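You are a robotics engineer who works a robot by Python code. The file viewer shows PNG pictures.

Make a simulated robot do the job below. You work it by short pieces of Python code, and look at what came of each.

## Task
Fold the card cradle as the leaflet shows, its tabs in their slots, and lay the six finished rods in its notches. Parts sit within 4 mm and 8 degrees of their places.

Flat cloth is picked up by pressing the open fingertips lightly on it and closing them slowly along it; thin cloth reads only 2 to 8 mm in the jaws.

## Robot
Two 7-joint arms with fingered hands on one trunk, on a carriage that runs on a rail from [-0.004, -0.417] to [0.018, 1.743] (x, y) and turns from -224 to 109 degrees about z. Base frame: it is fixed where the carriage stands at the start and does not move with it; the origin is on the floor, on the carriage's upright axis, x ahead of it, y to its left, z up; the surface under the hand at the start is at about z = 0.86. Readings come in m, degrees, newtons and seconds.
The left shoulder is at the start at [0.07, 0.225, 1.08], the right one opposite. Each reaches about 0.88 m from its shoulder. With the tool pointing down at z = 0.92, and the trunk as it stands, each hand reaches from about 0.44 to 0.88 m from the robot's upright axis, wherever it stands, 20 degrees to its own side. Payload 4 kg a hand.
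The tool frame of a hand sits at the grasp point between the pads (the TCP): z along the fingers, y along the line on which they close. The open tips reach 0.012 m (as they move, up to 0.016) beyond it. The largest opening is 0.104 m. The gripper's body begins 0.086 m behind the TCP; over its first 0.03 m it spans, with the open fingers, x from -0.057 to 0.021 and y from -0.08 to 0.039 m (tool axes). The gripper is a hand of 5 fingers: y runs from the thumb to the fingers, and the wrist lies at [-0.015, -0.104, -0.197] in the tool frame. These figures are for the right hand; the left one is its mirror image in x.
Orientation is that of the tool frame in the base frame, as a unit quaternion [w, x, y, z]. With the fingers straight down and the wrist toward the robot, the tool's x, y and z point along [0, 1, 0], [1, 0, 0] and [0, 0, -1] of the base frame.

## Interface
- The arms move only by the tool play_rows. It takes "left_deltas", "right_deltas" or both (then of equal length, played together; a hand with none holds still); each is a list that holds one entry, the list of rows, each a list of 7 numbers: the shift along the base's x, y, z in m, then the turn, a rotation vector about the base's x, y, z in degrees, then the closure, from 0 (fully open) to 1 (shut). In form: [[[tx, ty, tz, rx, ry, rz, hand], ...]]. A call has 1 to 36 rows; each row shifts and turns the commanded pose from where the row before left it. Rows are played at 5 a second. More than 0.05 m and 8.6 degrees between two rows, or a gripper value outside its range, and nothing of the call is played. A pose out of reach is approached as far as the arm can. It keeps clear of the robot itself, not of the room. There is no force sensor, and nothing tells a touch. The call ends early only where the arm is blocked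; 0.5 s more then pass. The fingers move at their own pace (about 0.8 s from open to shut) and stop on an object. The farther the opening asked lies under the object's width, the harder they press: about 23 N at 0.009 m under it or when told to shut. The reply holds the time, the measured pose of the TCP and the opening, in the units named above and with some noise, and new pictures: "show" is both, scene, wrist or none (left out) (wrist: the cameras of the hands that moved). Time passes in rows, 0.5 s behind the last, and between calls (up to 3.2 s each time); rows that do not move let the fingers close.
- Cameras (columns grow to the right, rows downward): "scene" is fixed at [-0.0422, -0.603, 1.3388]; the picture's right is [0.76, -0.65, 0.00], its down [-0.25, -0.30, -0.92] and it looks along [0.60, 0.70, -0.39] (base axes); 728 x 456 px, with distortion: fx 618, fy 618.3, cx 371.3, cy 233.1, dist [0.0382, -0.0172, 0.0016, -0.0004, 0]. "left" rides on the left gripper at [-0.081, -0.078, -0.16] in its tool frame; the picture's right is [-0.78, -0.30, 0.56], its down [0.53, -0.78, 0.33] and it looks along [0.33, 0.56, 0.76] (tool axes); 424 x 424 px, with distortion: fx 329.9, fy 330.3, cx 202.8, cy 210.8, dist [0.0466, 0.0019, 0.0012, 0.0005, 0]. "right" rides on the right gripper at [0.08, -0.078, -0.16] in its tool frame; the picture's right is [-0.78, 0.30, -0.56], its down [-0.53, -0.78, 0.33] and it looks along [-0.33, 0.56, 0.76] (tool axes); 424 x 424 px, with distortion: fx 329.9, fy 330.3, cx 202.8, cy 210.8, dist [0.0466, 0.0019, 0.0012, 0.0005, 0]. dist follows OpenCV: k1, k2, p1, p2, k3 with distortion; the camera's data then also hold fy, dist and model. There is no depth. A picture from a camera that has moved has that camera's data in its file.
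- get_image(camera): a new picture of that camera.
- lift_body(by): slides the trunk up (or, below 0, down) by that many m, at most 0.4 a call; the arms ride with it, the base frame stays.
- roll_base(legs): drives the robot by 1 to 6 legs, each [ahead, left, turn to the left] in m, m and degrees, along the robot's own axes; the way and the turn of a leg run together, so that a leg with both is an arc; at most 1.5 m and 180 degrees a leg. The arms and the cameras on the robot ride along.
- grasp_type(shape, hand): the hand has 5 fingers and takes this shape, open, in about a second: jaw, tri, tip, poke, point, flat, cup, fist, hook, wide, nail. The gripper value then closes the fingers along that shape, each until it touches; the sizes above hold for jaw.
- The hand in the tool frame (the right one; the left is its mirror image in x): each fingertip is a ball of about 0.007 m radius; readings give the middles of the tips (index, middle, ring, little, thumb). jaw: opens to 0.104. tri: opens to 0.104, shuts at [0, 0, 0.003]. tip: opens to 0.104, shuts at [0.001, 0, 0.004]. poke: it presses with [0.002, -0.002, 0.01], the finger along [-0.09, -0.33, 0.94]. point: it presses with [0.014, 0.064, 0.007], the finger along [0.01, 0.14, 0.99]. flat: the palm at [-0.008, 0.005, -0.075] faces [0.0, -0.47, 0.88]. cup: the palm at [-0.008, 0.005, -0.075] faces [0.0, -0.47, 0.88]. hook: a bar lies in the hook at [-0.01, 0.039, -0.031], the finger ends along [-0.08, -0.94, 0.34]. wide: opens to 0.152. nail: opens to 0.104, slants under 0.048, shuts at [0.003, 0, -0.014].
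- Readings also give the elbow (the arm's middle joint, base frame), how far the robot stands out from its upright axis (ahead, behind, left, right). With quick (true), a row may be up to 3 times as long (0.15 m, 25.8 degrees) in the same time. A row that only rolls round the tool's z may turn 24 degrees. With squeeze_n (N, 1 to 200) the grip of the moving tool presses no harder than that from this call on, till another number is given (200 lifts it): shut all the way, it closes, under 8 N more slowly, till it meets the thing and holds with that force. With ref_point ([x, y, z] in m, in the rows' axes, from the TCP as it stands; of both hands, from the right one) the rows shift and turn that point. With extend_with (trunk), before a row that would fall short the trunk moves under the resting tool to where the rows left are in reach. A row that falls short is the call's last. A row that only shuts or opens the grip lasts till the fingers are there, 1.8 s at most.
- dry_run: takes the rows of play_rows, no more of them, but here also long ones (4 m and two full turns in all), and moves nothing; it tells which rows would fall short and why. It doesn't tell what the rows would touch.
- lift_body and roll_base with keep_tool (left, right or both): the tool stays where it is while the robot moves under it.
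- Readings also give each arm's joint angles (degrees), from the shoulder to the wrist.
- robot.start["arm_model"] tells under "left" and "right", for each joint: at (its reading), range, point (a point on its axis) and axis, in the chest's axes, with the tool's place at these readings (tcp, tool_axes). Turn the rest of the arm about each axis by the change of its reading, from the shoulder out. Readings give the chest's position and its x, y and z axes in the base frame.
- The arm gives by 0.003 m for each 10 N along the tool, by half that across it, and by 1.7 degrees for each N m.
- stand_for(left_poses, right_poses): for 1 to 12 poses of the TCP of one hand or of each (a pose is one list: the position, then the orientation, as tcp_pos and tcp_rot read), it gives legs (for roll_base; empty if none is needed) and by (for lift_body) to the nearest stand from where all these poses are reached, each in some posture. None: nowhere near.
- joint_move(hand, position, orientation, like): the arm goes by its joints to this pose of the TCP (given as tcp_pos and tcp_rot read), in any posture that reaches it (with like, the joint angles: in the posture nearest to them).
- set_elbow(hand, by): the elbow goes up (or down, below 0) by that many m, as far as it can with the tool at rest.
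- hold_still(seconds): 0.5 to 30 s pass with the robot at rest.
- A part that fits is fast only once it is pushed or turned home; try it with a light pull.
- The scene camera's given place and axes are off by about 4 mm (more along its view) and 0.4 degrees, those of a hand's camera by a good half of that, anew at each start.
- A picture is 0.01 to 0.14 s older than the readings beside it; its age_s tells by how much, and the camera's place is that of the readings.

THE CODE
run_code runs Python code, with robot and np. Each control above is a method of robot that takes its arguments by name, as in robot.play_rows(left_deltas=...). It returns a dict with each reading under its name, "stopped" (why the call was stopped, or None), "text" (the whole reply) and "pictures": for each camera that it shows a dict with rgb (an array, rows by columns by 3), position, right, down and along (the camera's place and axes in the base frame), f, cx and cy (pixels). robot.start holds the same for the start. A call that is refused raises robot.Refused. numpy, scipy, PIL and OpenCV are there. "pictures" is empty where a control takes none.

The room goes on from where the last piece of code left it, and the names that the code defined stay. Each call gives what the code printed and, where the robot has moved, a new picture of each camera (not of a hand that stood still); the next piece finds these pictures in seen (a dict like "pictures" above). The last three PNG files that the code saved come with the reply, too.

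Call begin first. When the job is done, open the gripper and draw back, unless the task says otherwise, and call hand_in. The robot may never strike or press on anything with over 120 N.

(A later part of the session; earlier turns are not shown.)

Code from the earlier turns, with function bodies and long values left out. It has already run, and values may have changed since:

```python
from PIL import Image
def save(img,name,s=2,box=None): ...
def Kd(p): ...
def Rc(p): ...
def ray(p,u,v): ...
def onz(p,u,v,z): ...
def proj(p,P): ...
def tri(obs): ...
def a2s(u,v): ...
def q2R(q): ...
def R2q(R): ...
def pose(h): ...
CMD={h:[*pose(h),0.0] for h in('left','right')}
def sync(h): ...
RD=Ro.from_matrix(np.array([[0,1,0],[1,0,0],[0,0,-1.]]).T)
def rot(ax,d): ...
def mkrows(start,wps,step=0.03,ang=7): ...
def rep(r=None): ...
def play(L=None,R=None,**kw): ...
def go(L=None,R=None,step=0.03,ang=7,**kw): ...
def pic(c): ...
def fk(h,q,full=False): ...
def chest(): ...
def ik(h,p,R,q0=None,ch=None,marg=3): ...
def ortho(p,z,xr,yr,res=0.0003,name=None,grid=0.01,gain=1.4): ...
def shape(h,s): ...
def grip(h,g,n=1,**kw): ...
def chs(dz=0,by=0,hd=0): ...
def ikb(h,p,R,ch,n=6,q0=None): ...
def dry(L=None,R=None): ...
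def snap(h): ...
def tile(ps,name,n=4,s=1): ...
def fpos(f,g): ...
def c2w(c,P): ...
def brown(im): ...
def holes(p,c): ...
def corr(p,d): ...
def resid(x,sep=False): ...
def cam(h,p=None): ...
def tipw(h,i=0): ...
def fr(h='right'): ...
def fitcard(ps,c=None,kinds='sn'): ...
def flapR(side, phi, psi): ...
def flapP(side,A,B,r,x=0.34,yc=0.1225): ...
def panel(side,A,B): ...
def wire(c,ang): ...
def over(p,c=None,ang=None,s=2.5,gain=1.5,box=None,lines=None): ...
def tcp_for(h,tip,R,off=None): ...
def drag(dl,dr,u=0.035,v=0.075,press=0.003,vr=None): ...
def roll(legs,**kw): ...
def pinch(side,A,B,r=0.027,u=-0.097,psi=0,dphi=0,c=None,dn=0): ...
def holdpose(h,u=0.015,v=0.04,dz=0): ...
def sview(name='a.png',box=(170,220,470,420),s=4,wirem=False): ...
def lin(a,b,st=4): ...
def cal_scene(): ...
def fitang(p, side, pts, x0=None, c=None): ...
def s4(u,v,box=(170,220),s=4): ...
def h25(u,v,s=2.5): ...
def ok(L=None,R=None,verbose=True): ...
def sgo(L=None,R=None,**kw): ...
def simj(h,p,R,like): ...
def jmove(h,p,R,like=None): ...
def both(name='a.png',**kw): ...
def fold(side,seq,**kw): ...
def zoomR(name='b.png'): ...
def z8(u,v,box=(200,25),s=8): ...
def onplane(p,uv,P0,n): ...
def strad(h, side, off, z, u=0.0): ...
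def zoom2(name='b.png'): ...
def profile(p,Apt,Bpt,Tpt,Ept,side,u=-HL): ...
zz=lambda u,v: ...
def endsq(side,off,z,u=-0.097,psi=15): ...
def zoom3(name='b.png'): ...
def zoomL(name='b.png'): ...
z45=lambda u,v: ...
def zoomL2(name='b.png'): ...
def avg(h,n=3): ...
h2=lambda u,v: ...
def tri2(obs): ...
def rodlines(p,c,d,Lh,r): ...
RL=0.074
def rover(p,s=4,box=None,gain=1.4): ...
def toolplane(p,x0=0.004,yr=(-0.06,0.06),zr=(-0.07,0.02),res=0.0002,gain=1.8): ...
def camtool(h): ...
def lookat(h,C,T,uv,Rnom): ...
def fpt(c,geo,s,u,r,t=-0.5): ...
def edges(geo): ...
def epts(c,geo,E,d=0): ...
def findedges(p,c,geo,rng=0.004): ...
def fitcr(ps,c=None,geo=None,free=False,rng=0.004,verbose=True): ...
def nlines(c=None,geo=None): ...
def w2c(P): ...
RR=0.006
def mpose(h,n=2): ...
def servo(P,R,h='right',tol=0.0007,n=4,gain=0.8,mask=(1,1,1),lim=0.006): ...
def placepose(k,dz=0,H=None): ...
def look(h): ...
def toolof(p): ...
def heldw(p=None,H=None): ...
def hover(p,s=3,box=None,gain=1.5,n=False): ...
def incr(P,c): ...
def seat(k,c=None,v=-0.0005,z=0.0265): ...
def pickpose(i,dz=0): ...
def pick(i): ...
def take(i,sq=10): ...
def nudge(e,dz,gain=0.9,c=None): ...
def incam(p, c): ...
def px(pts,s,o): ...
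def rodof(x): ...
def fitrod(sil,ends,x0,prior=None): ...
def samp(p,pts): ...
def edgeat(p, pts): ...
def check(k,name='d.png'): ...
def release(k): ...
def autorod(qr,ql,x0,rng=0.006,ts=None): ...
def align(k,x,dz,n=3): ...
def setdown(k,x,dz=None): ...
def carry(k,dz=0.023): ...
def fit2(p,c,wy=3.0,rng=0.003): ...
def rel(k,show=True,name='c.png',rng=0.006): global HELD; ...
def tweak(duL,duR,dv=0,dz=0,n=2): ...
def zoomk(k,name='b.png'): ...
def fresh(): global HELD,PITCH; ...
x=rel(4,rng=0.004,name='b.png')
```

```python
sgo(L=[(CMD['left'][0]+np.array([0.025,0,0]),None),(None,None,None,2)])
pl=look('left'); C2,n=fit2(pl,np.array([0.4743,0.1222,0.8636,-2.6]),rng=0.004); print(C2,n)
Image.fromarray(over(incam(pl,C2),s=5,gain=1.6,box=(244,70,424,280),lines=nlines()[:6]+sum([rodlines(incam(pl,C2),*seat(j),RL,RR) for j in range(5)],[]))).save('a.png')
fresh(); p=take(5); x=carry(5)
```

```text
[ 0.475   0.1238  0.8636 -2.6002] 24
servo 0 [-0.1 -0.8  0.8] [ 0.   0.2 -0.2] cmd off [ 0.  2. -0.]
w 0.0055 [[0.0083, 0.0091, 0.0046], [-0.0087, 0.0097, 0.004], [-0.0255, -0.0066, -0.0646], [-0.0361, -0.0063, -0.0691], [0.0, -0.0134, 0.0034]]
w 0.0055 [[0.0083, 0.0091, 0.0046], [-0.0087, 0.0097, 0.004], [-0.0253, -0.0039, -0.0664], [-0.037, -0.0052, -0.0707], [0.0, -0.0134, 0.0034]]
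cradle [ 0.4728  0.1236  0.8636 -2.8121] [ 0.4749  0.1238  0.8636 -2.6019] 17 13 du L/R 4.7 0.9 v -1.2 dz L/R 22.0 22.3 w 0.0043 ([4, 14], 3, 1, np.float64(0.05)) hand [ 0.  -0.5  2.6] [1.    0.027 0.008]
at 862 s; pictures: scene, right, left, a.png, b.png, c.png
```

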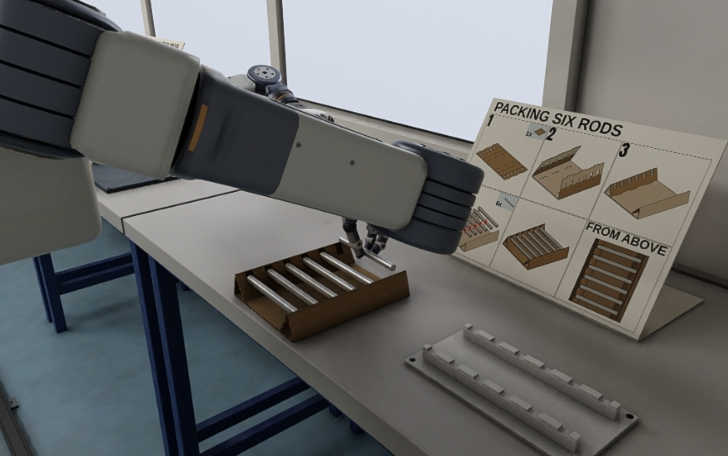

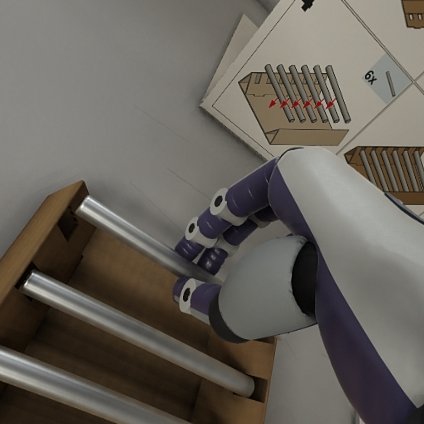

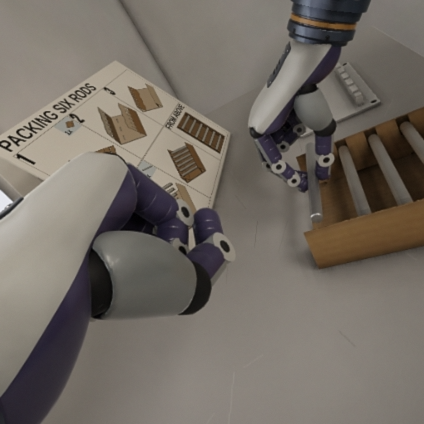

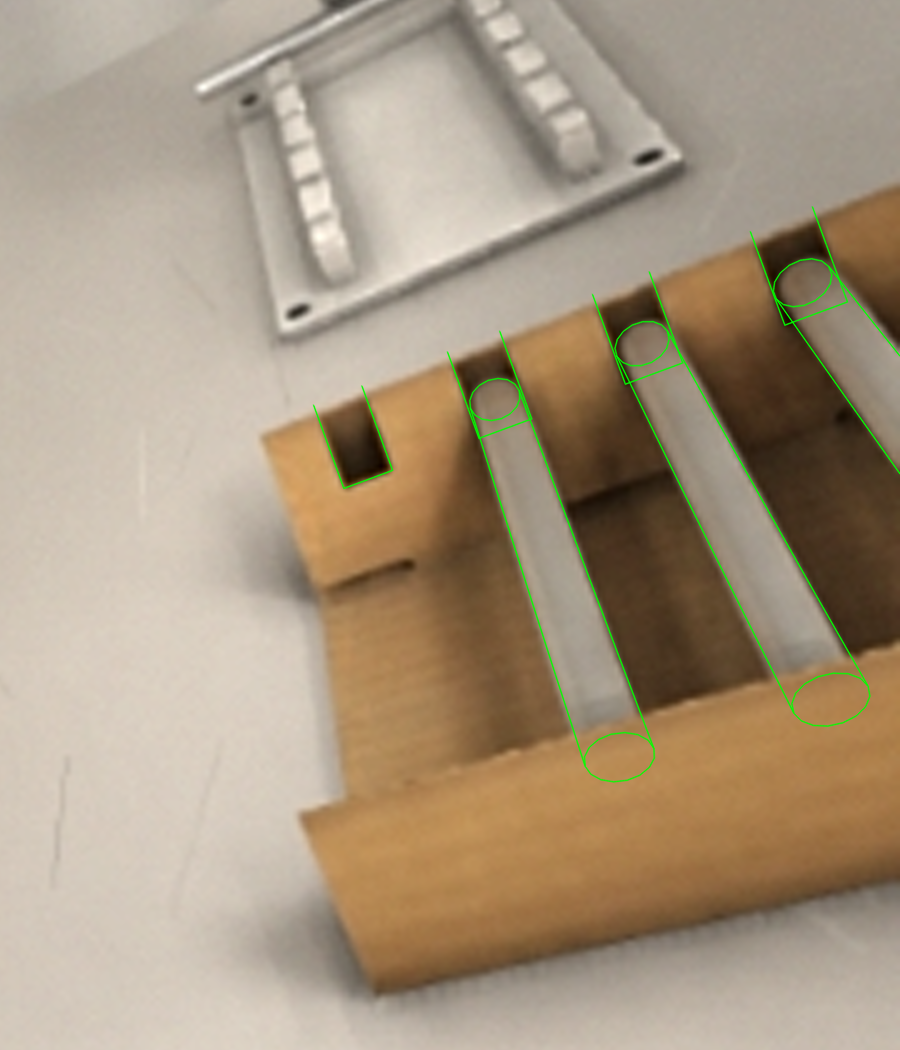

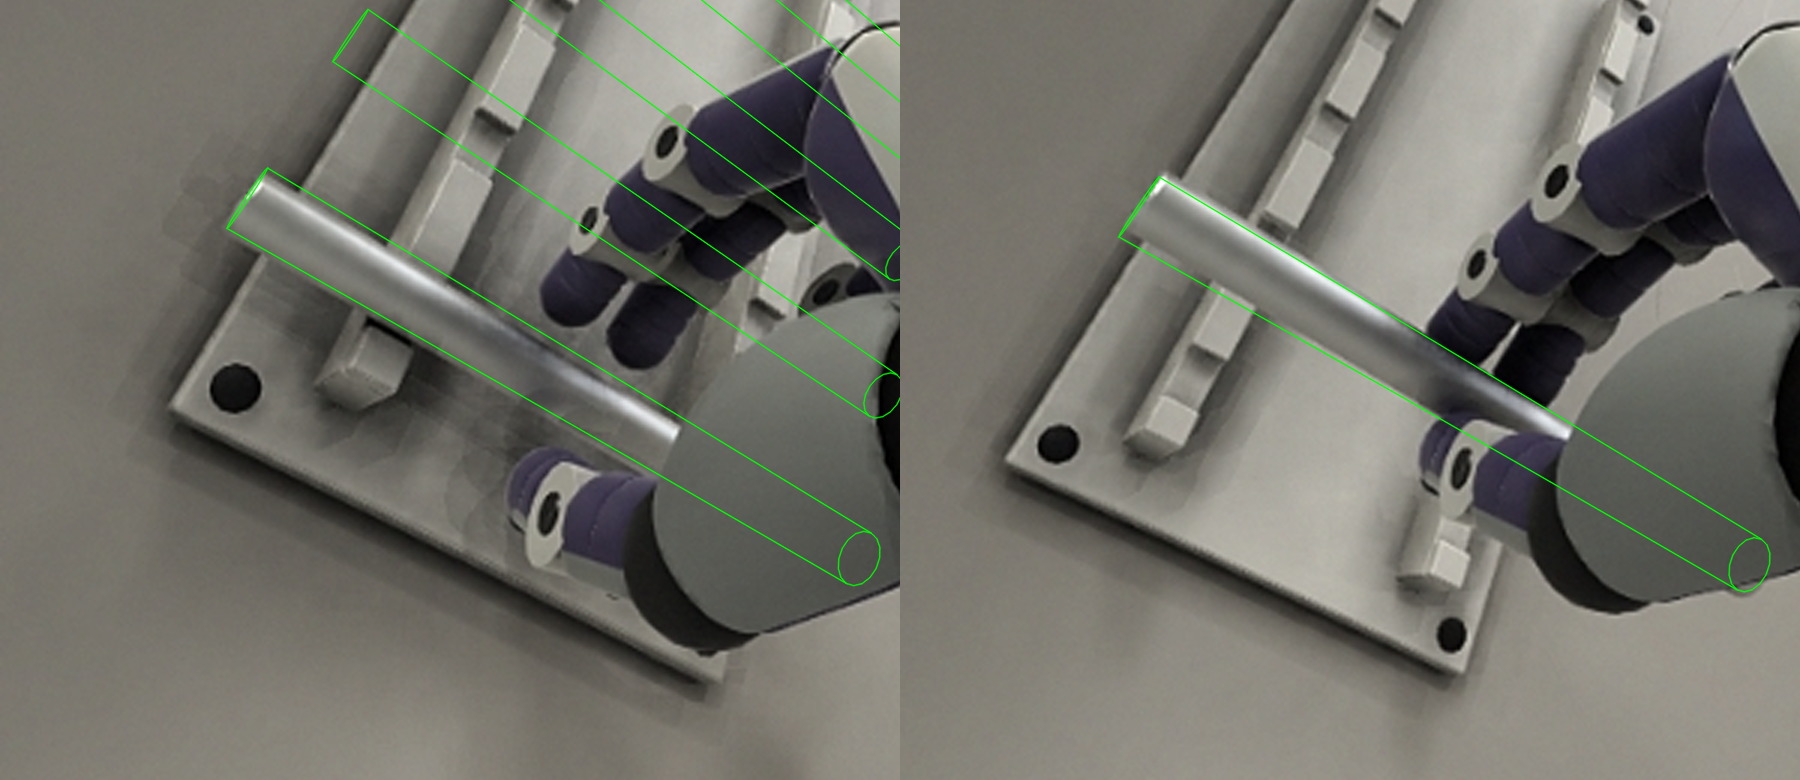

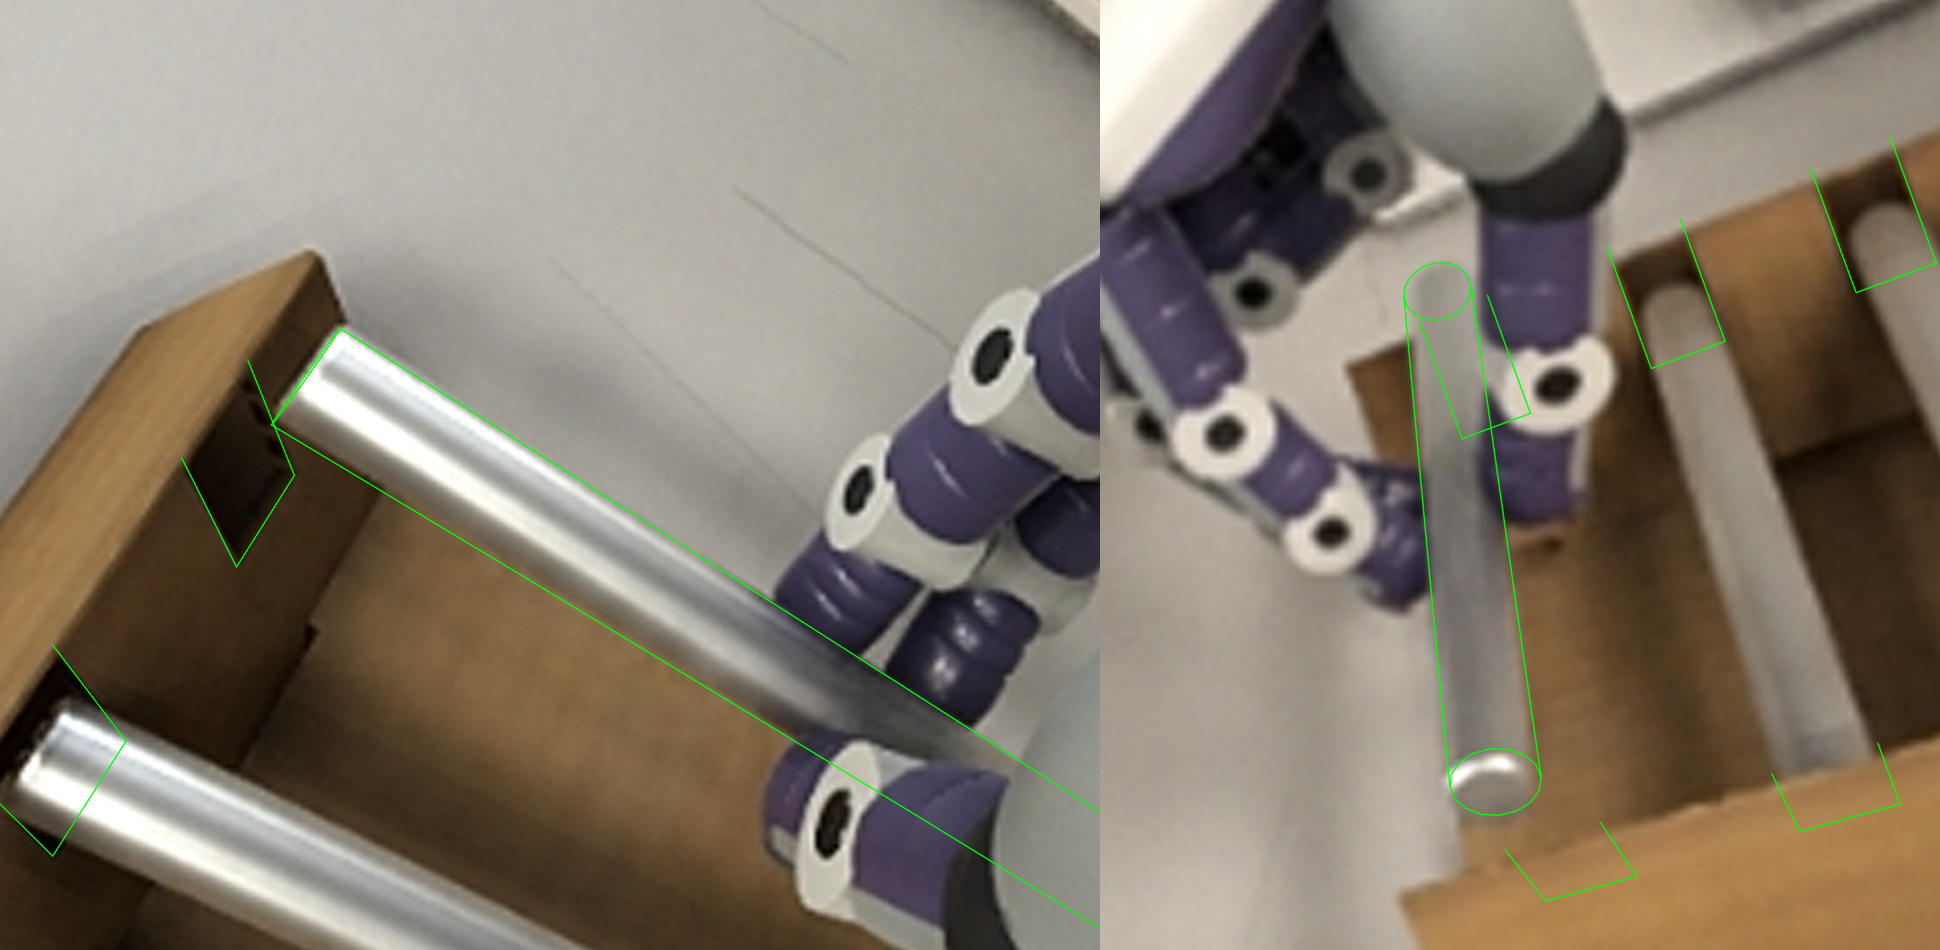

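```python
align(5,x,0.017,n=2); x=rel(5,rng=0.005,name='a.png')
align(5,x,0.013,n=1); x=rel(5,rng=0.005,name='b.png')
```

```text
cradle [ 0.4738  0.1241  0.8636 -2.8819] [ 0.4747  0.1224  0.8636 -2.6011] 16 12 du L/R 0.9 -0.3 v 2.1 dz L/R 15.9 15.9 w 0.0043 ([9, 24], 3, 0, np.float64(0.07)) hand [-0.2 -0.3  2.9] [0.999 0.031 0.008]
cradle [ 0.4734  0.1238  0.8636 -2.8819] [ 0.4747  0.1219  0.8636 -2.6012] 13 12 du L/R -1.0 -1.0 v 0.2 dz L/R 13.0 13.2 w 0.0043 ([13, 24], 3, 0, np.float64(0.07)) hand [-0.1 -0.2  3. ] [0.999 0.031 0.008]
at 864 s; pictures: scene, right, a.png, b.png
```

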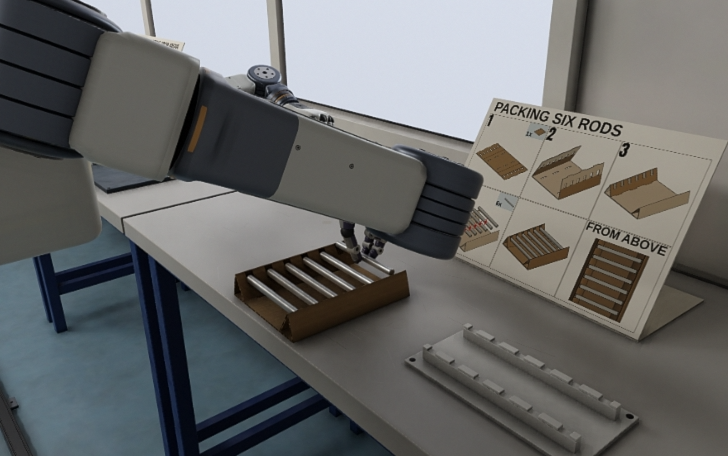

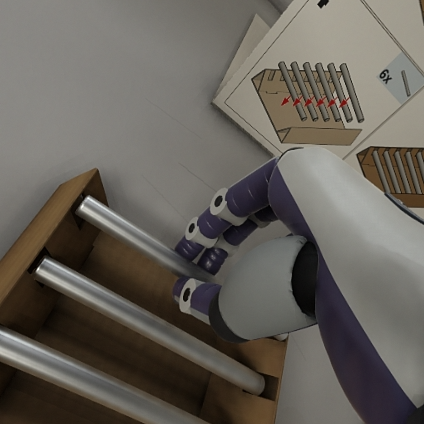

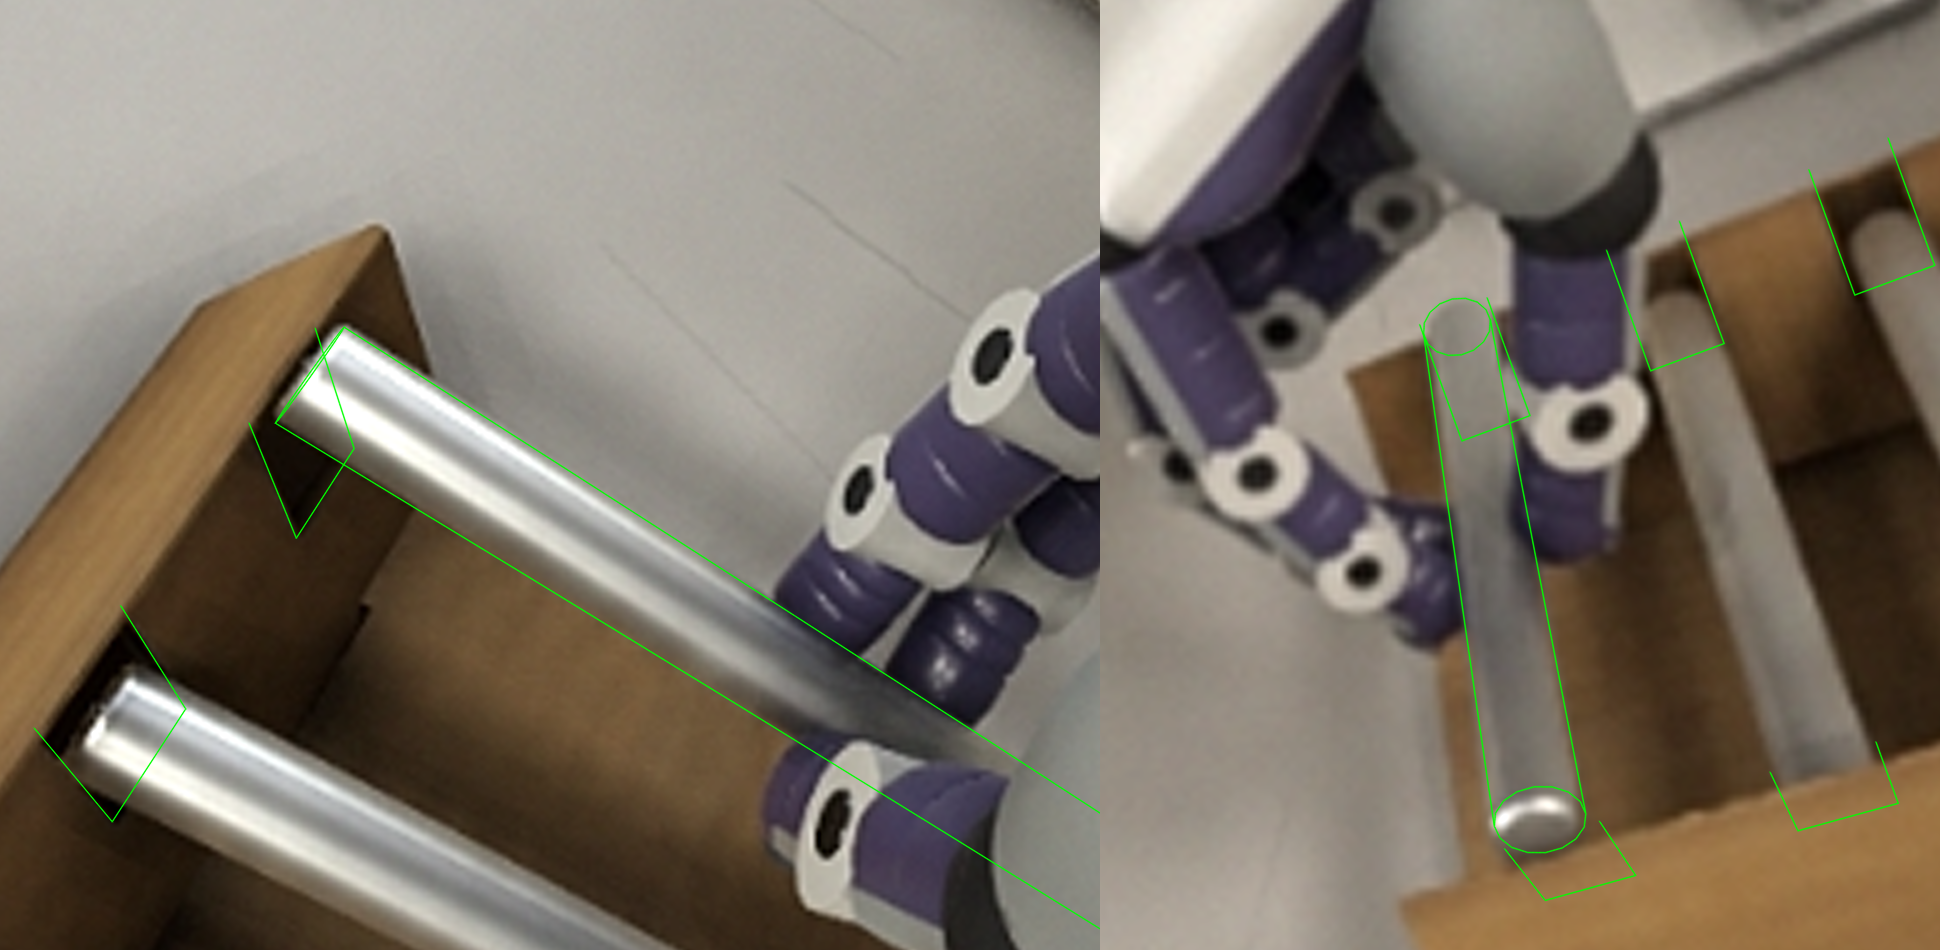

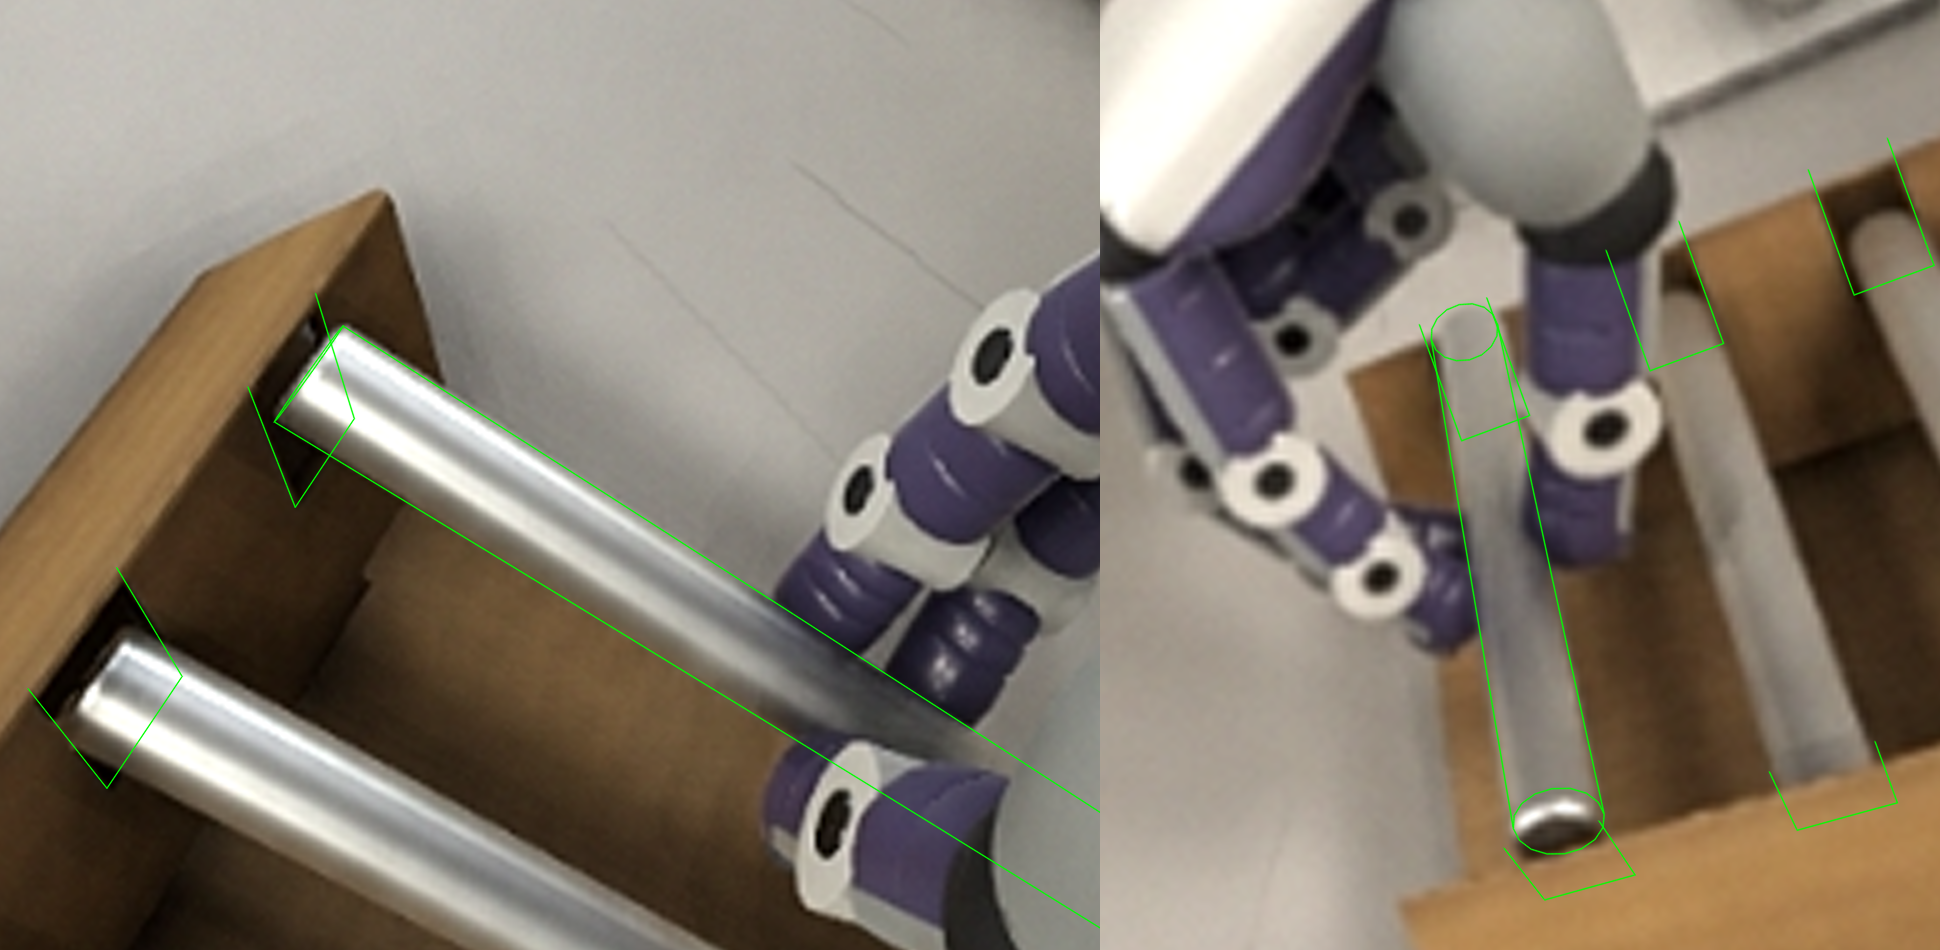

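```python
tweak(0.0009,0.0013,0,0,n=1); tweak(0,0,0,-0.008,n=3); zoomk(5)
```

```text
[ 0.4722  0.1229  0.8636 -2.6331] [ 0.4749  0.1233  0.8636 -2.6005] 0.0044
at 866 s; pictures: scene, right, b.png
```

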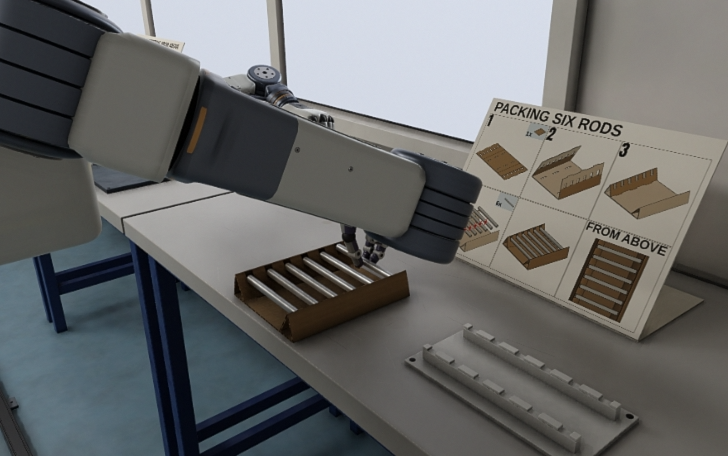

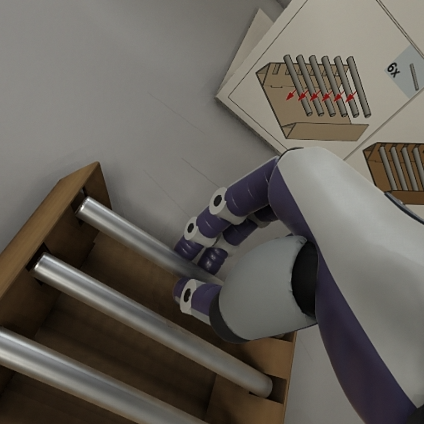

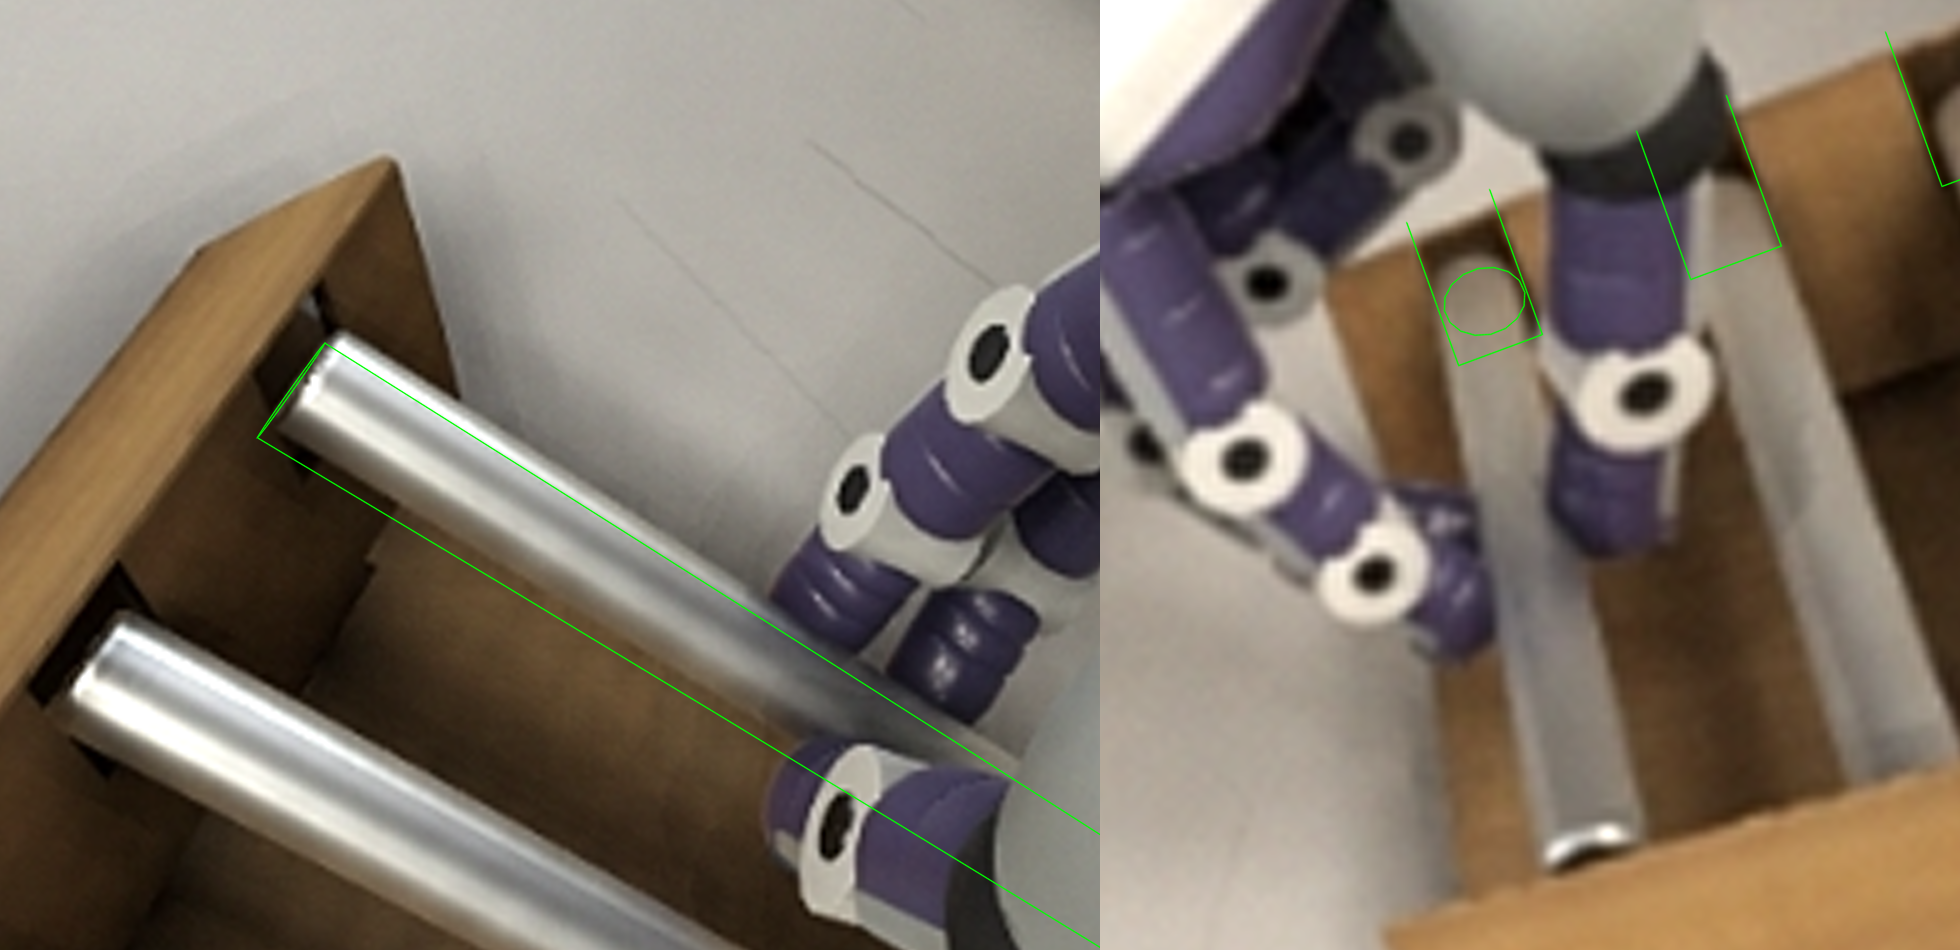

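```python
tweak(0.002,0.0,0.0012,0,n=2); zoomk(5)
```

```text
[ 0.4732  0.1237  0.8636 -2.6884] [ 0.4747  0.123   0.8636 -2.5999] 0.0044
at 866 s; pictures: scene, b.png
```

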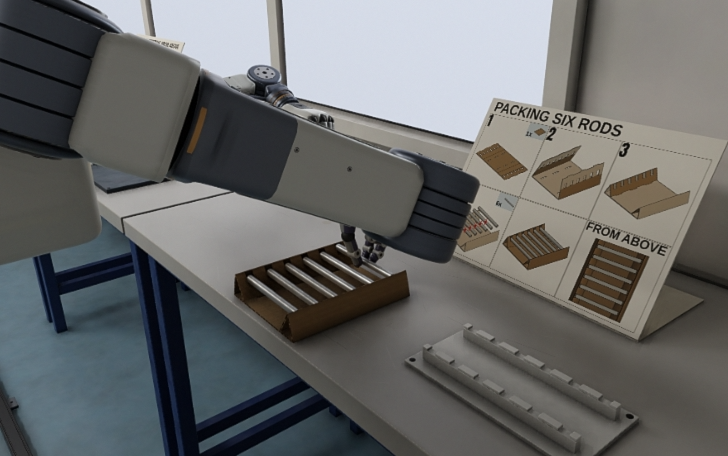

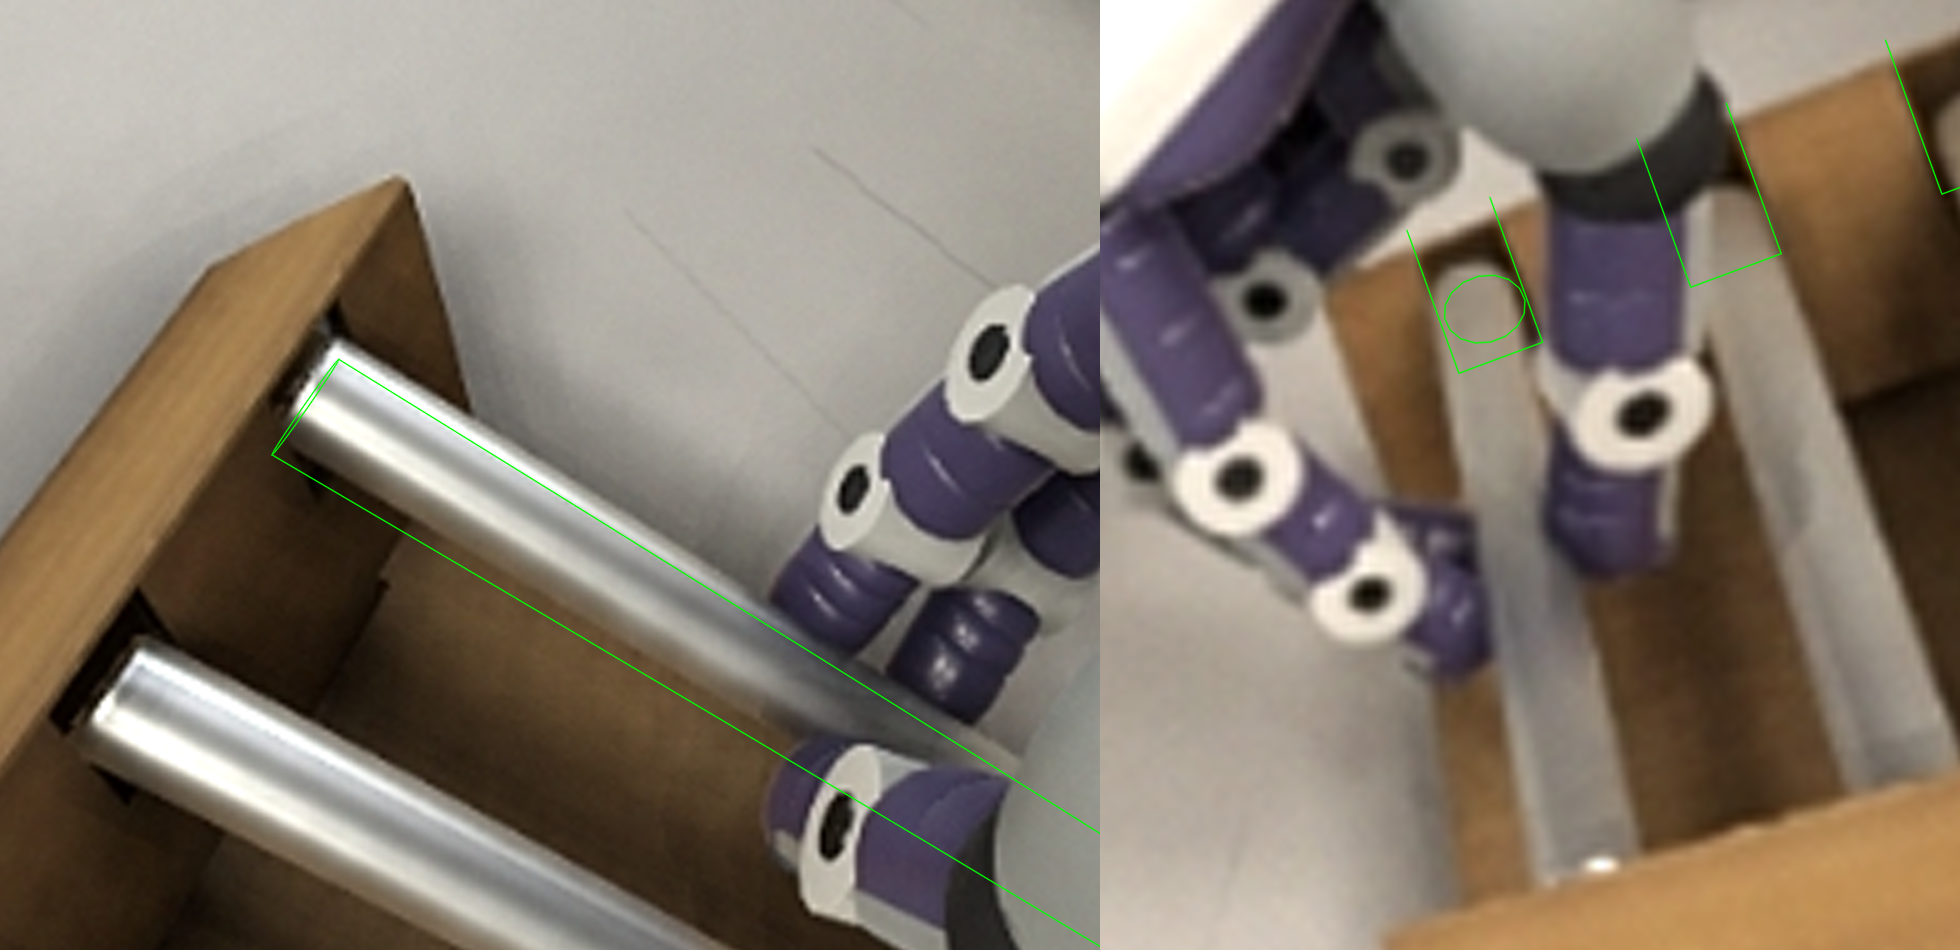

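```python
tweak(-0.0002,-0.0008,-0.0003,-0.0042,n=3); zoomk(5)
```

```text
[ 0.4739  0.1232  0.8636 -2.6988] [ 0.4749  0.1238  0.8636 -2.6005] 0.0045
at 867 s; pictures: scene, right, b.png
```

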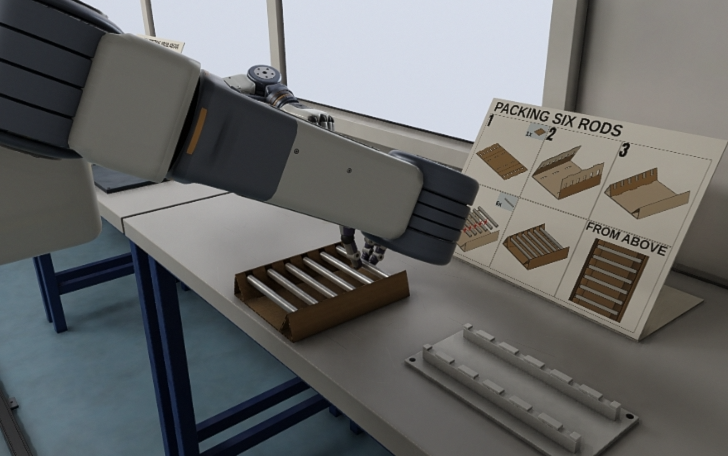

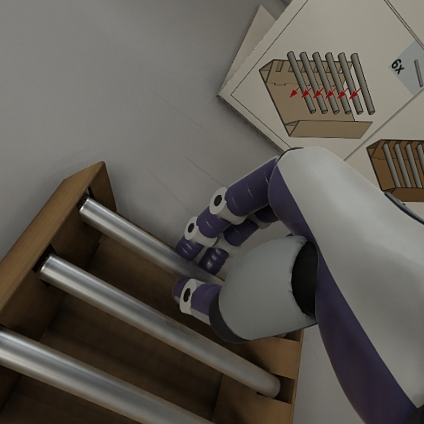

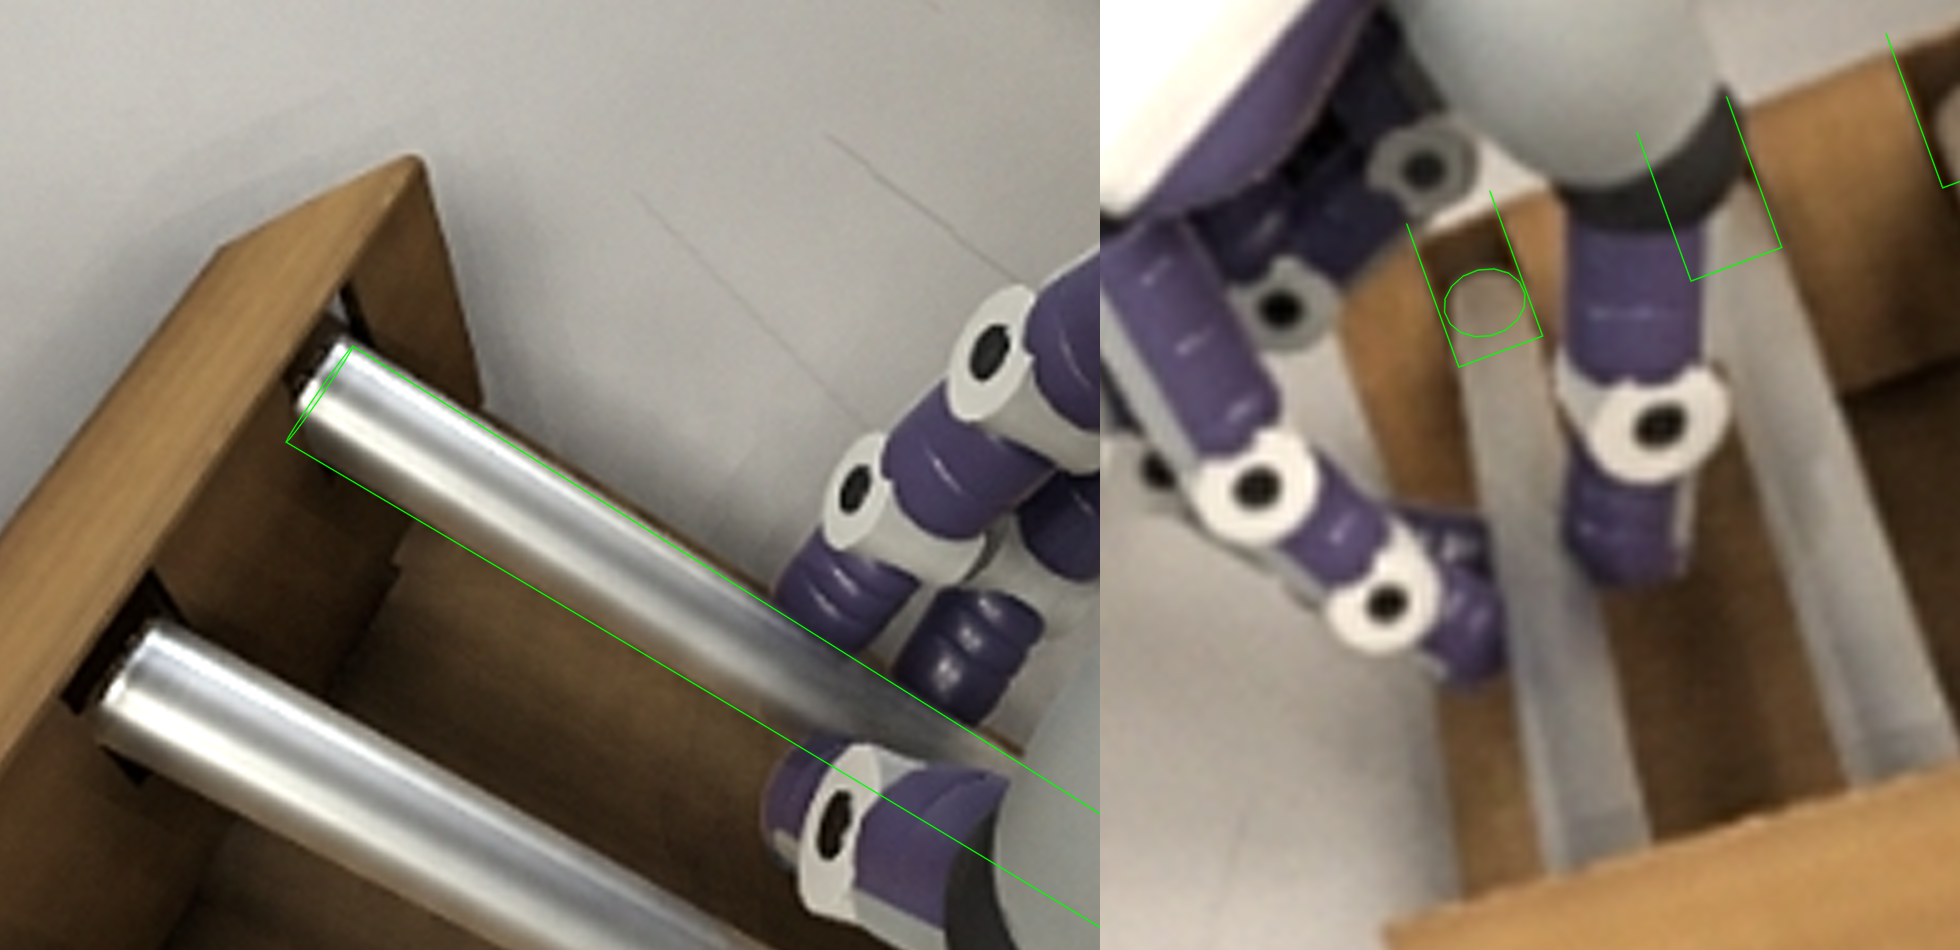

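```python
release(5)
sgo(R=[(np.r_[CMD['right'][0][:2],1.02],None)]); shape('right','fist')
sgo(L=[(CMD['left'][0]+np.array([-0.08,0.06,0.06]),None)])
P,R=lookat('right',[0.43,0.125,1.23],[0.473,0.123,0.885],(105,190),rot('z',0)*RD); print(P,R.as_matrix().round(2),ok(R=[(P,R)]))
```

```text
cradle [ 0.4716  0.1223  0.8636 -2.6402] [(4, 7)] med 0.16 
cradle [ 0.4744  0.1247  0.8636 -2.368 ] [(14, 0)] med 0.1 
[0.4391 0.0558 1.0455] [[ 0.01  0.92 -0.38]
 [ 1.    0.02  0.07]
 [ 0.07 -0.38 -0.92]] True
at 875 s; pictures: scene, right, left, d.png
```

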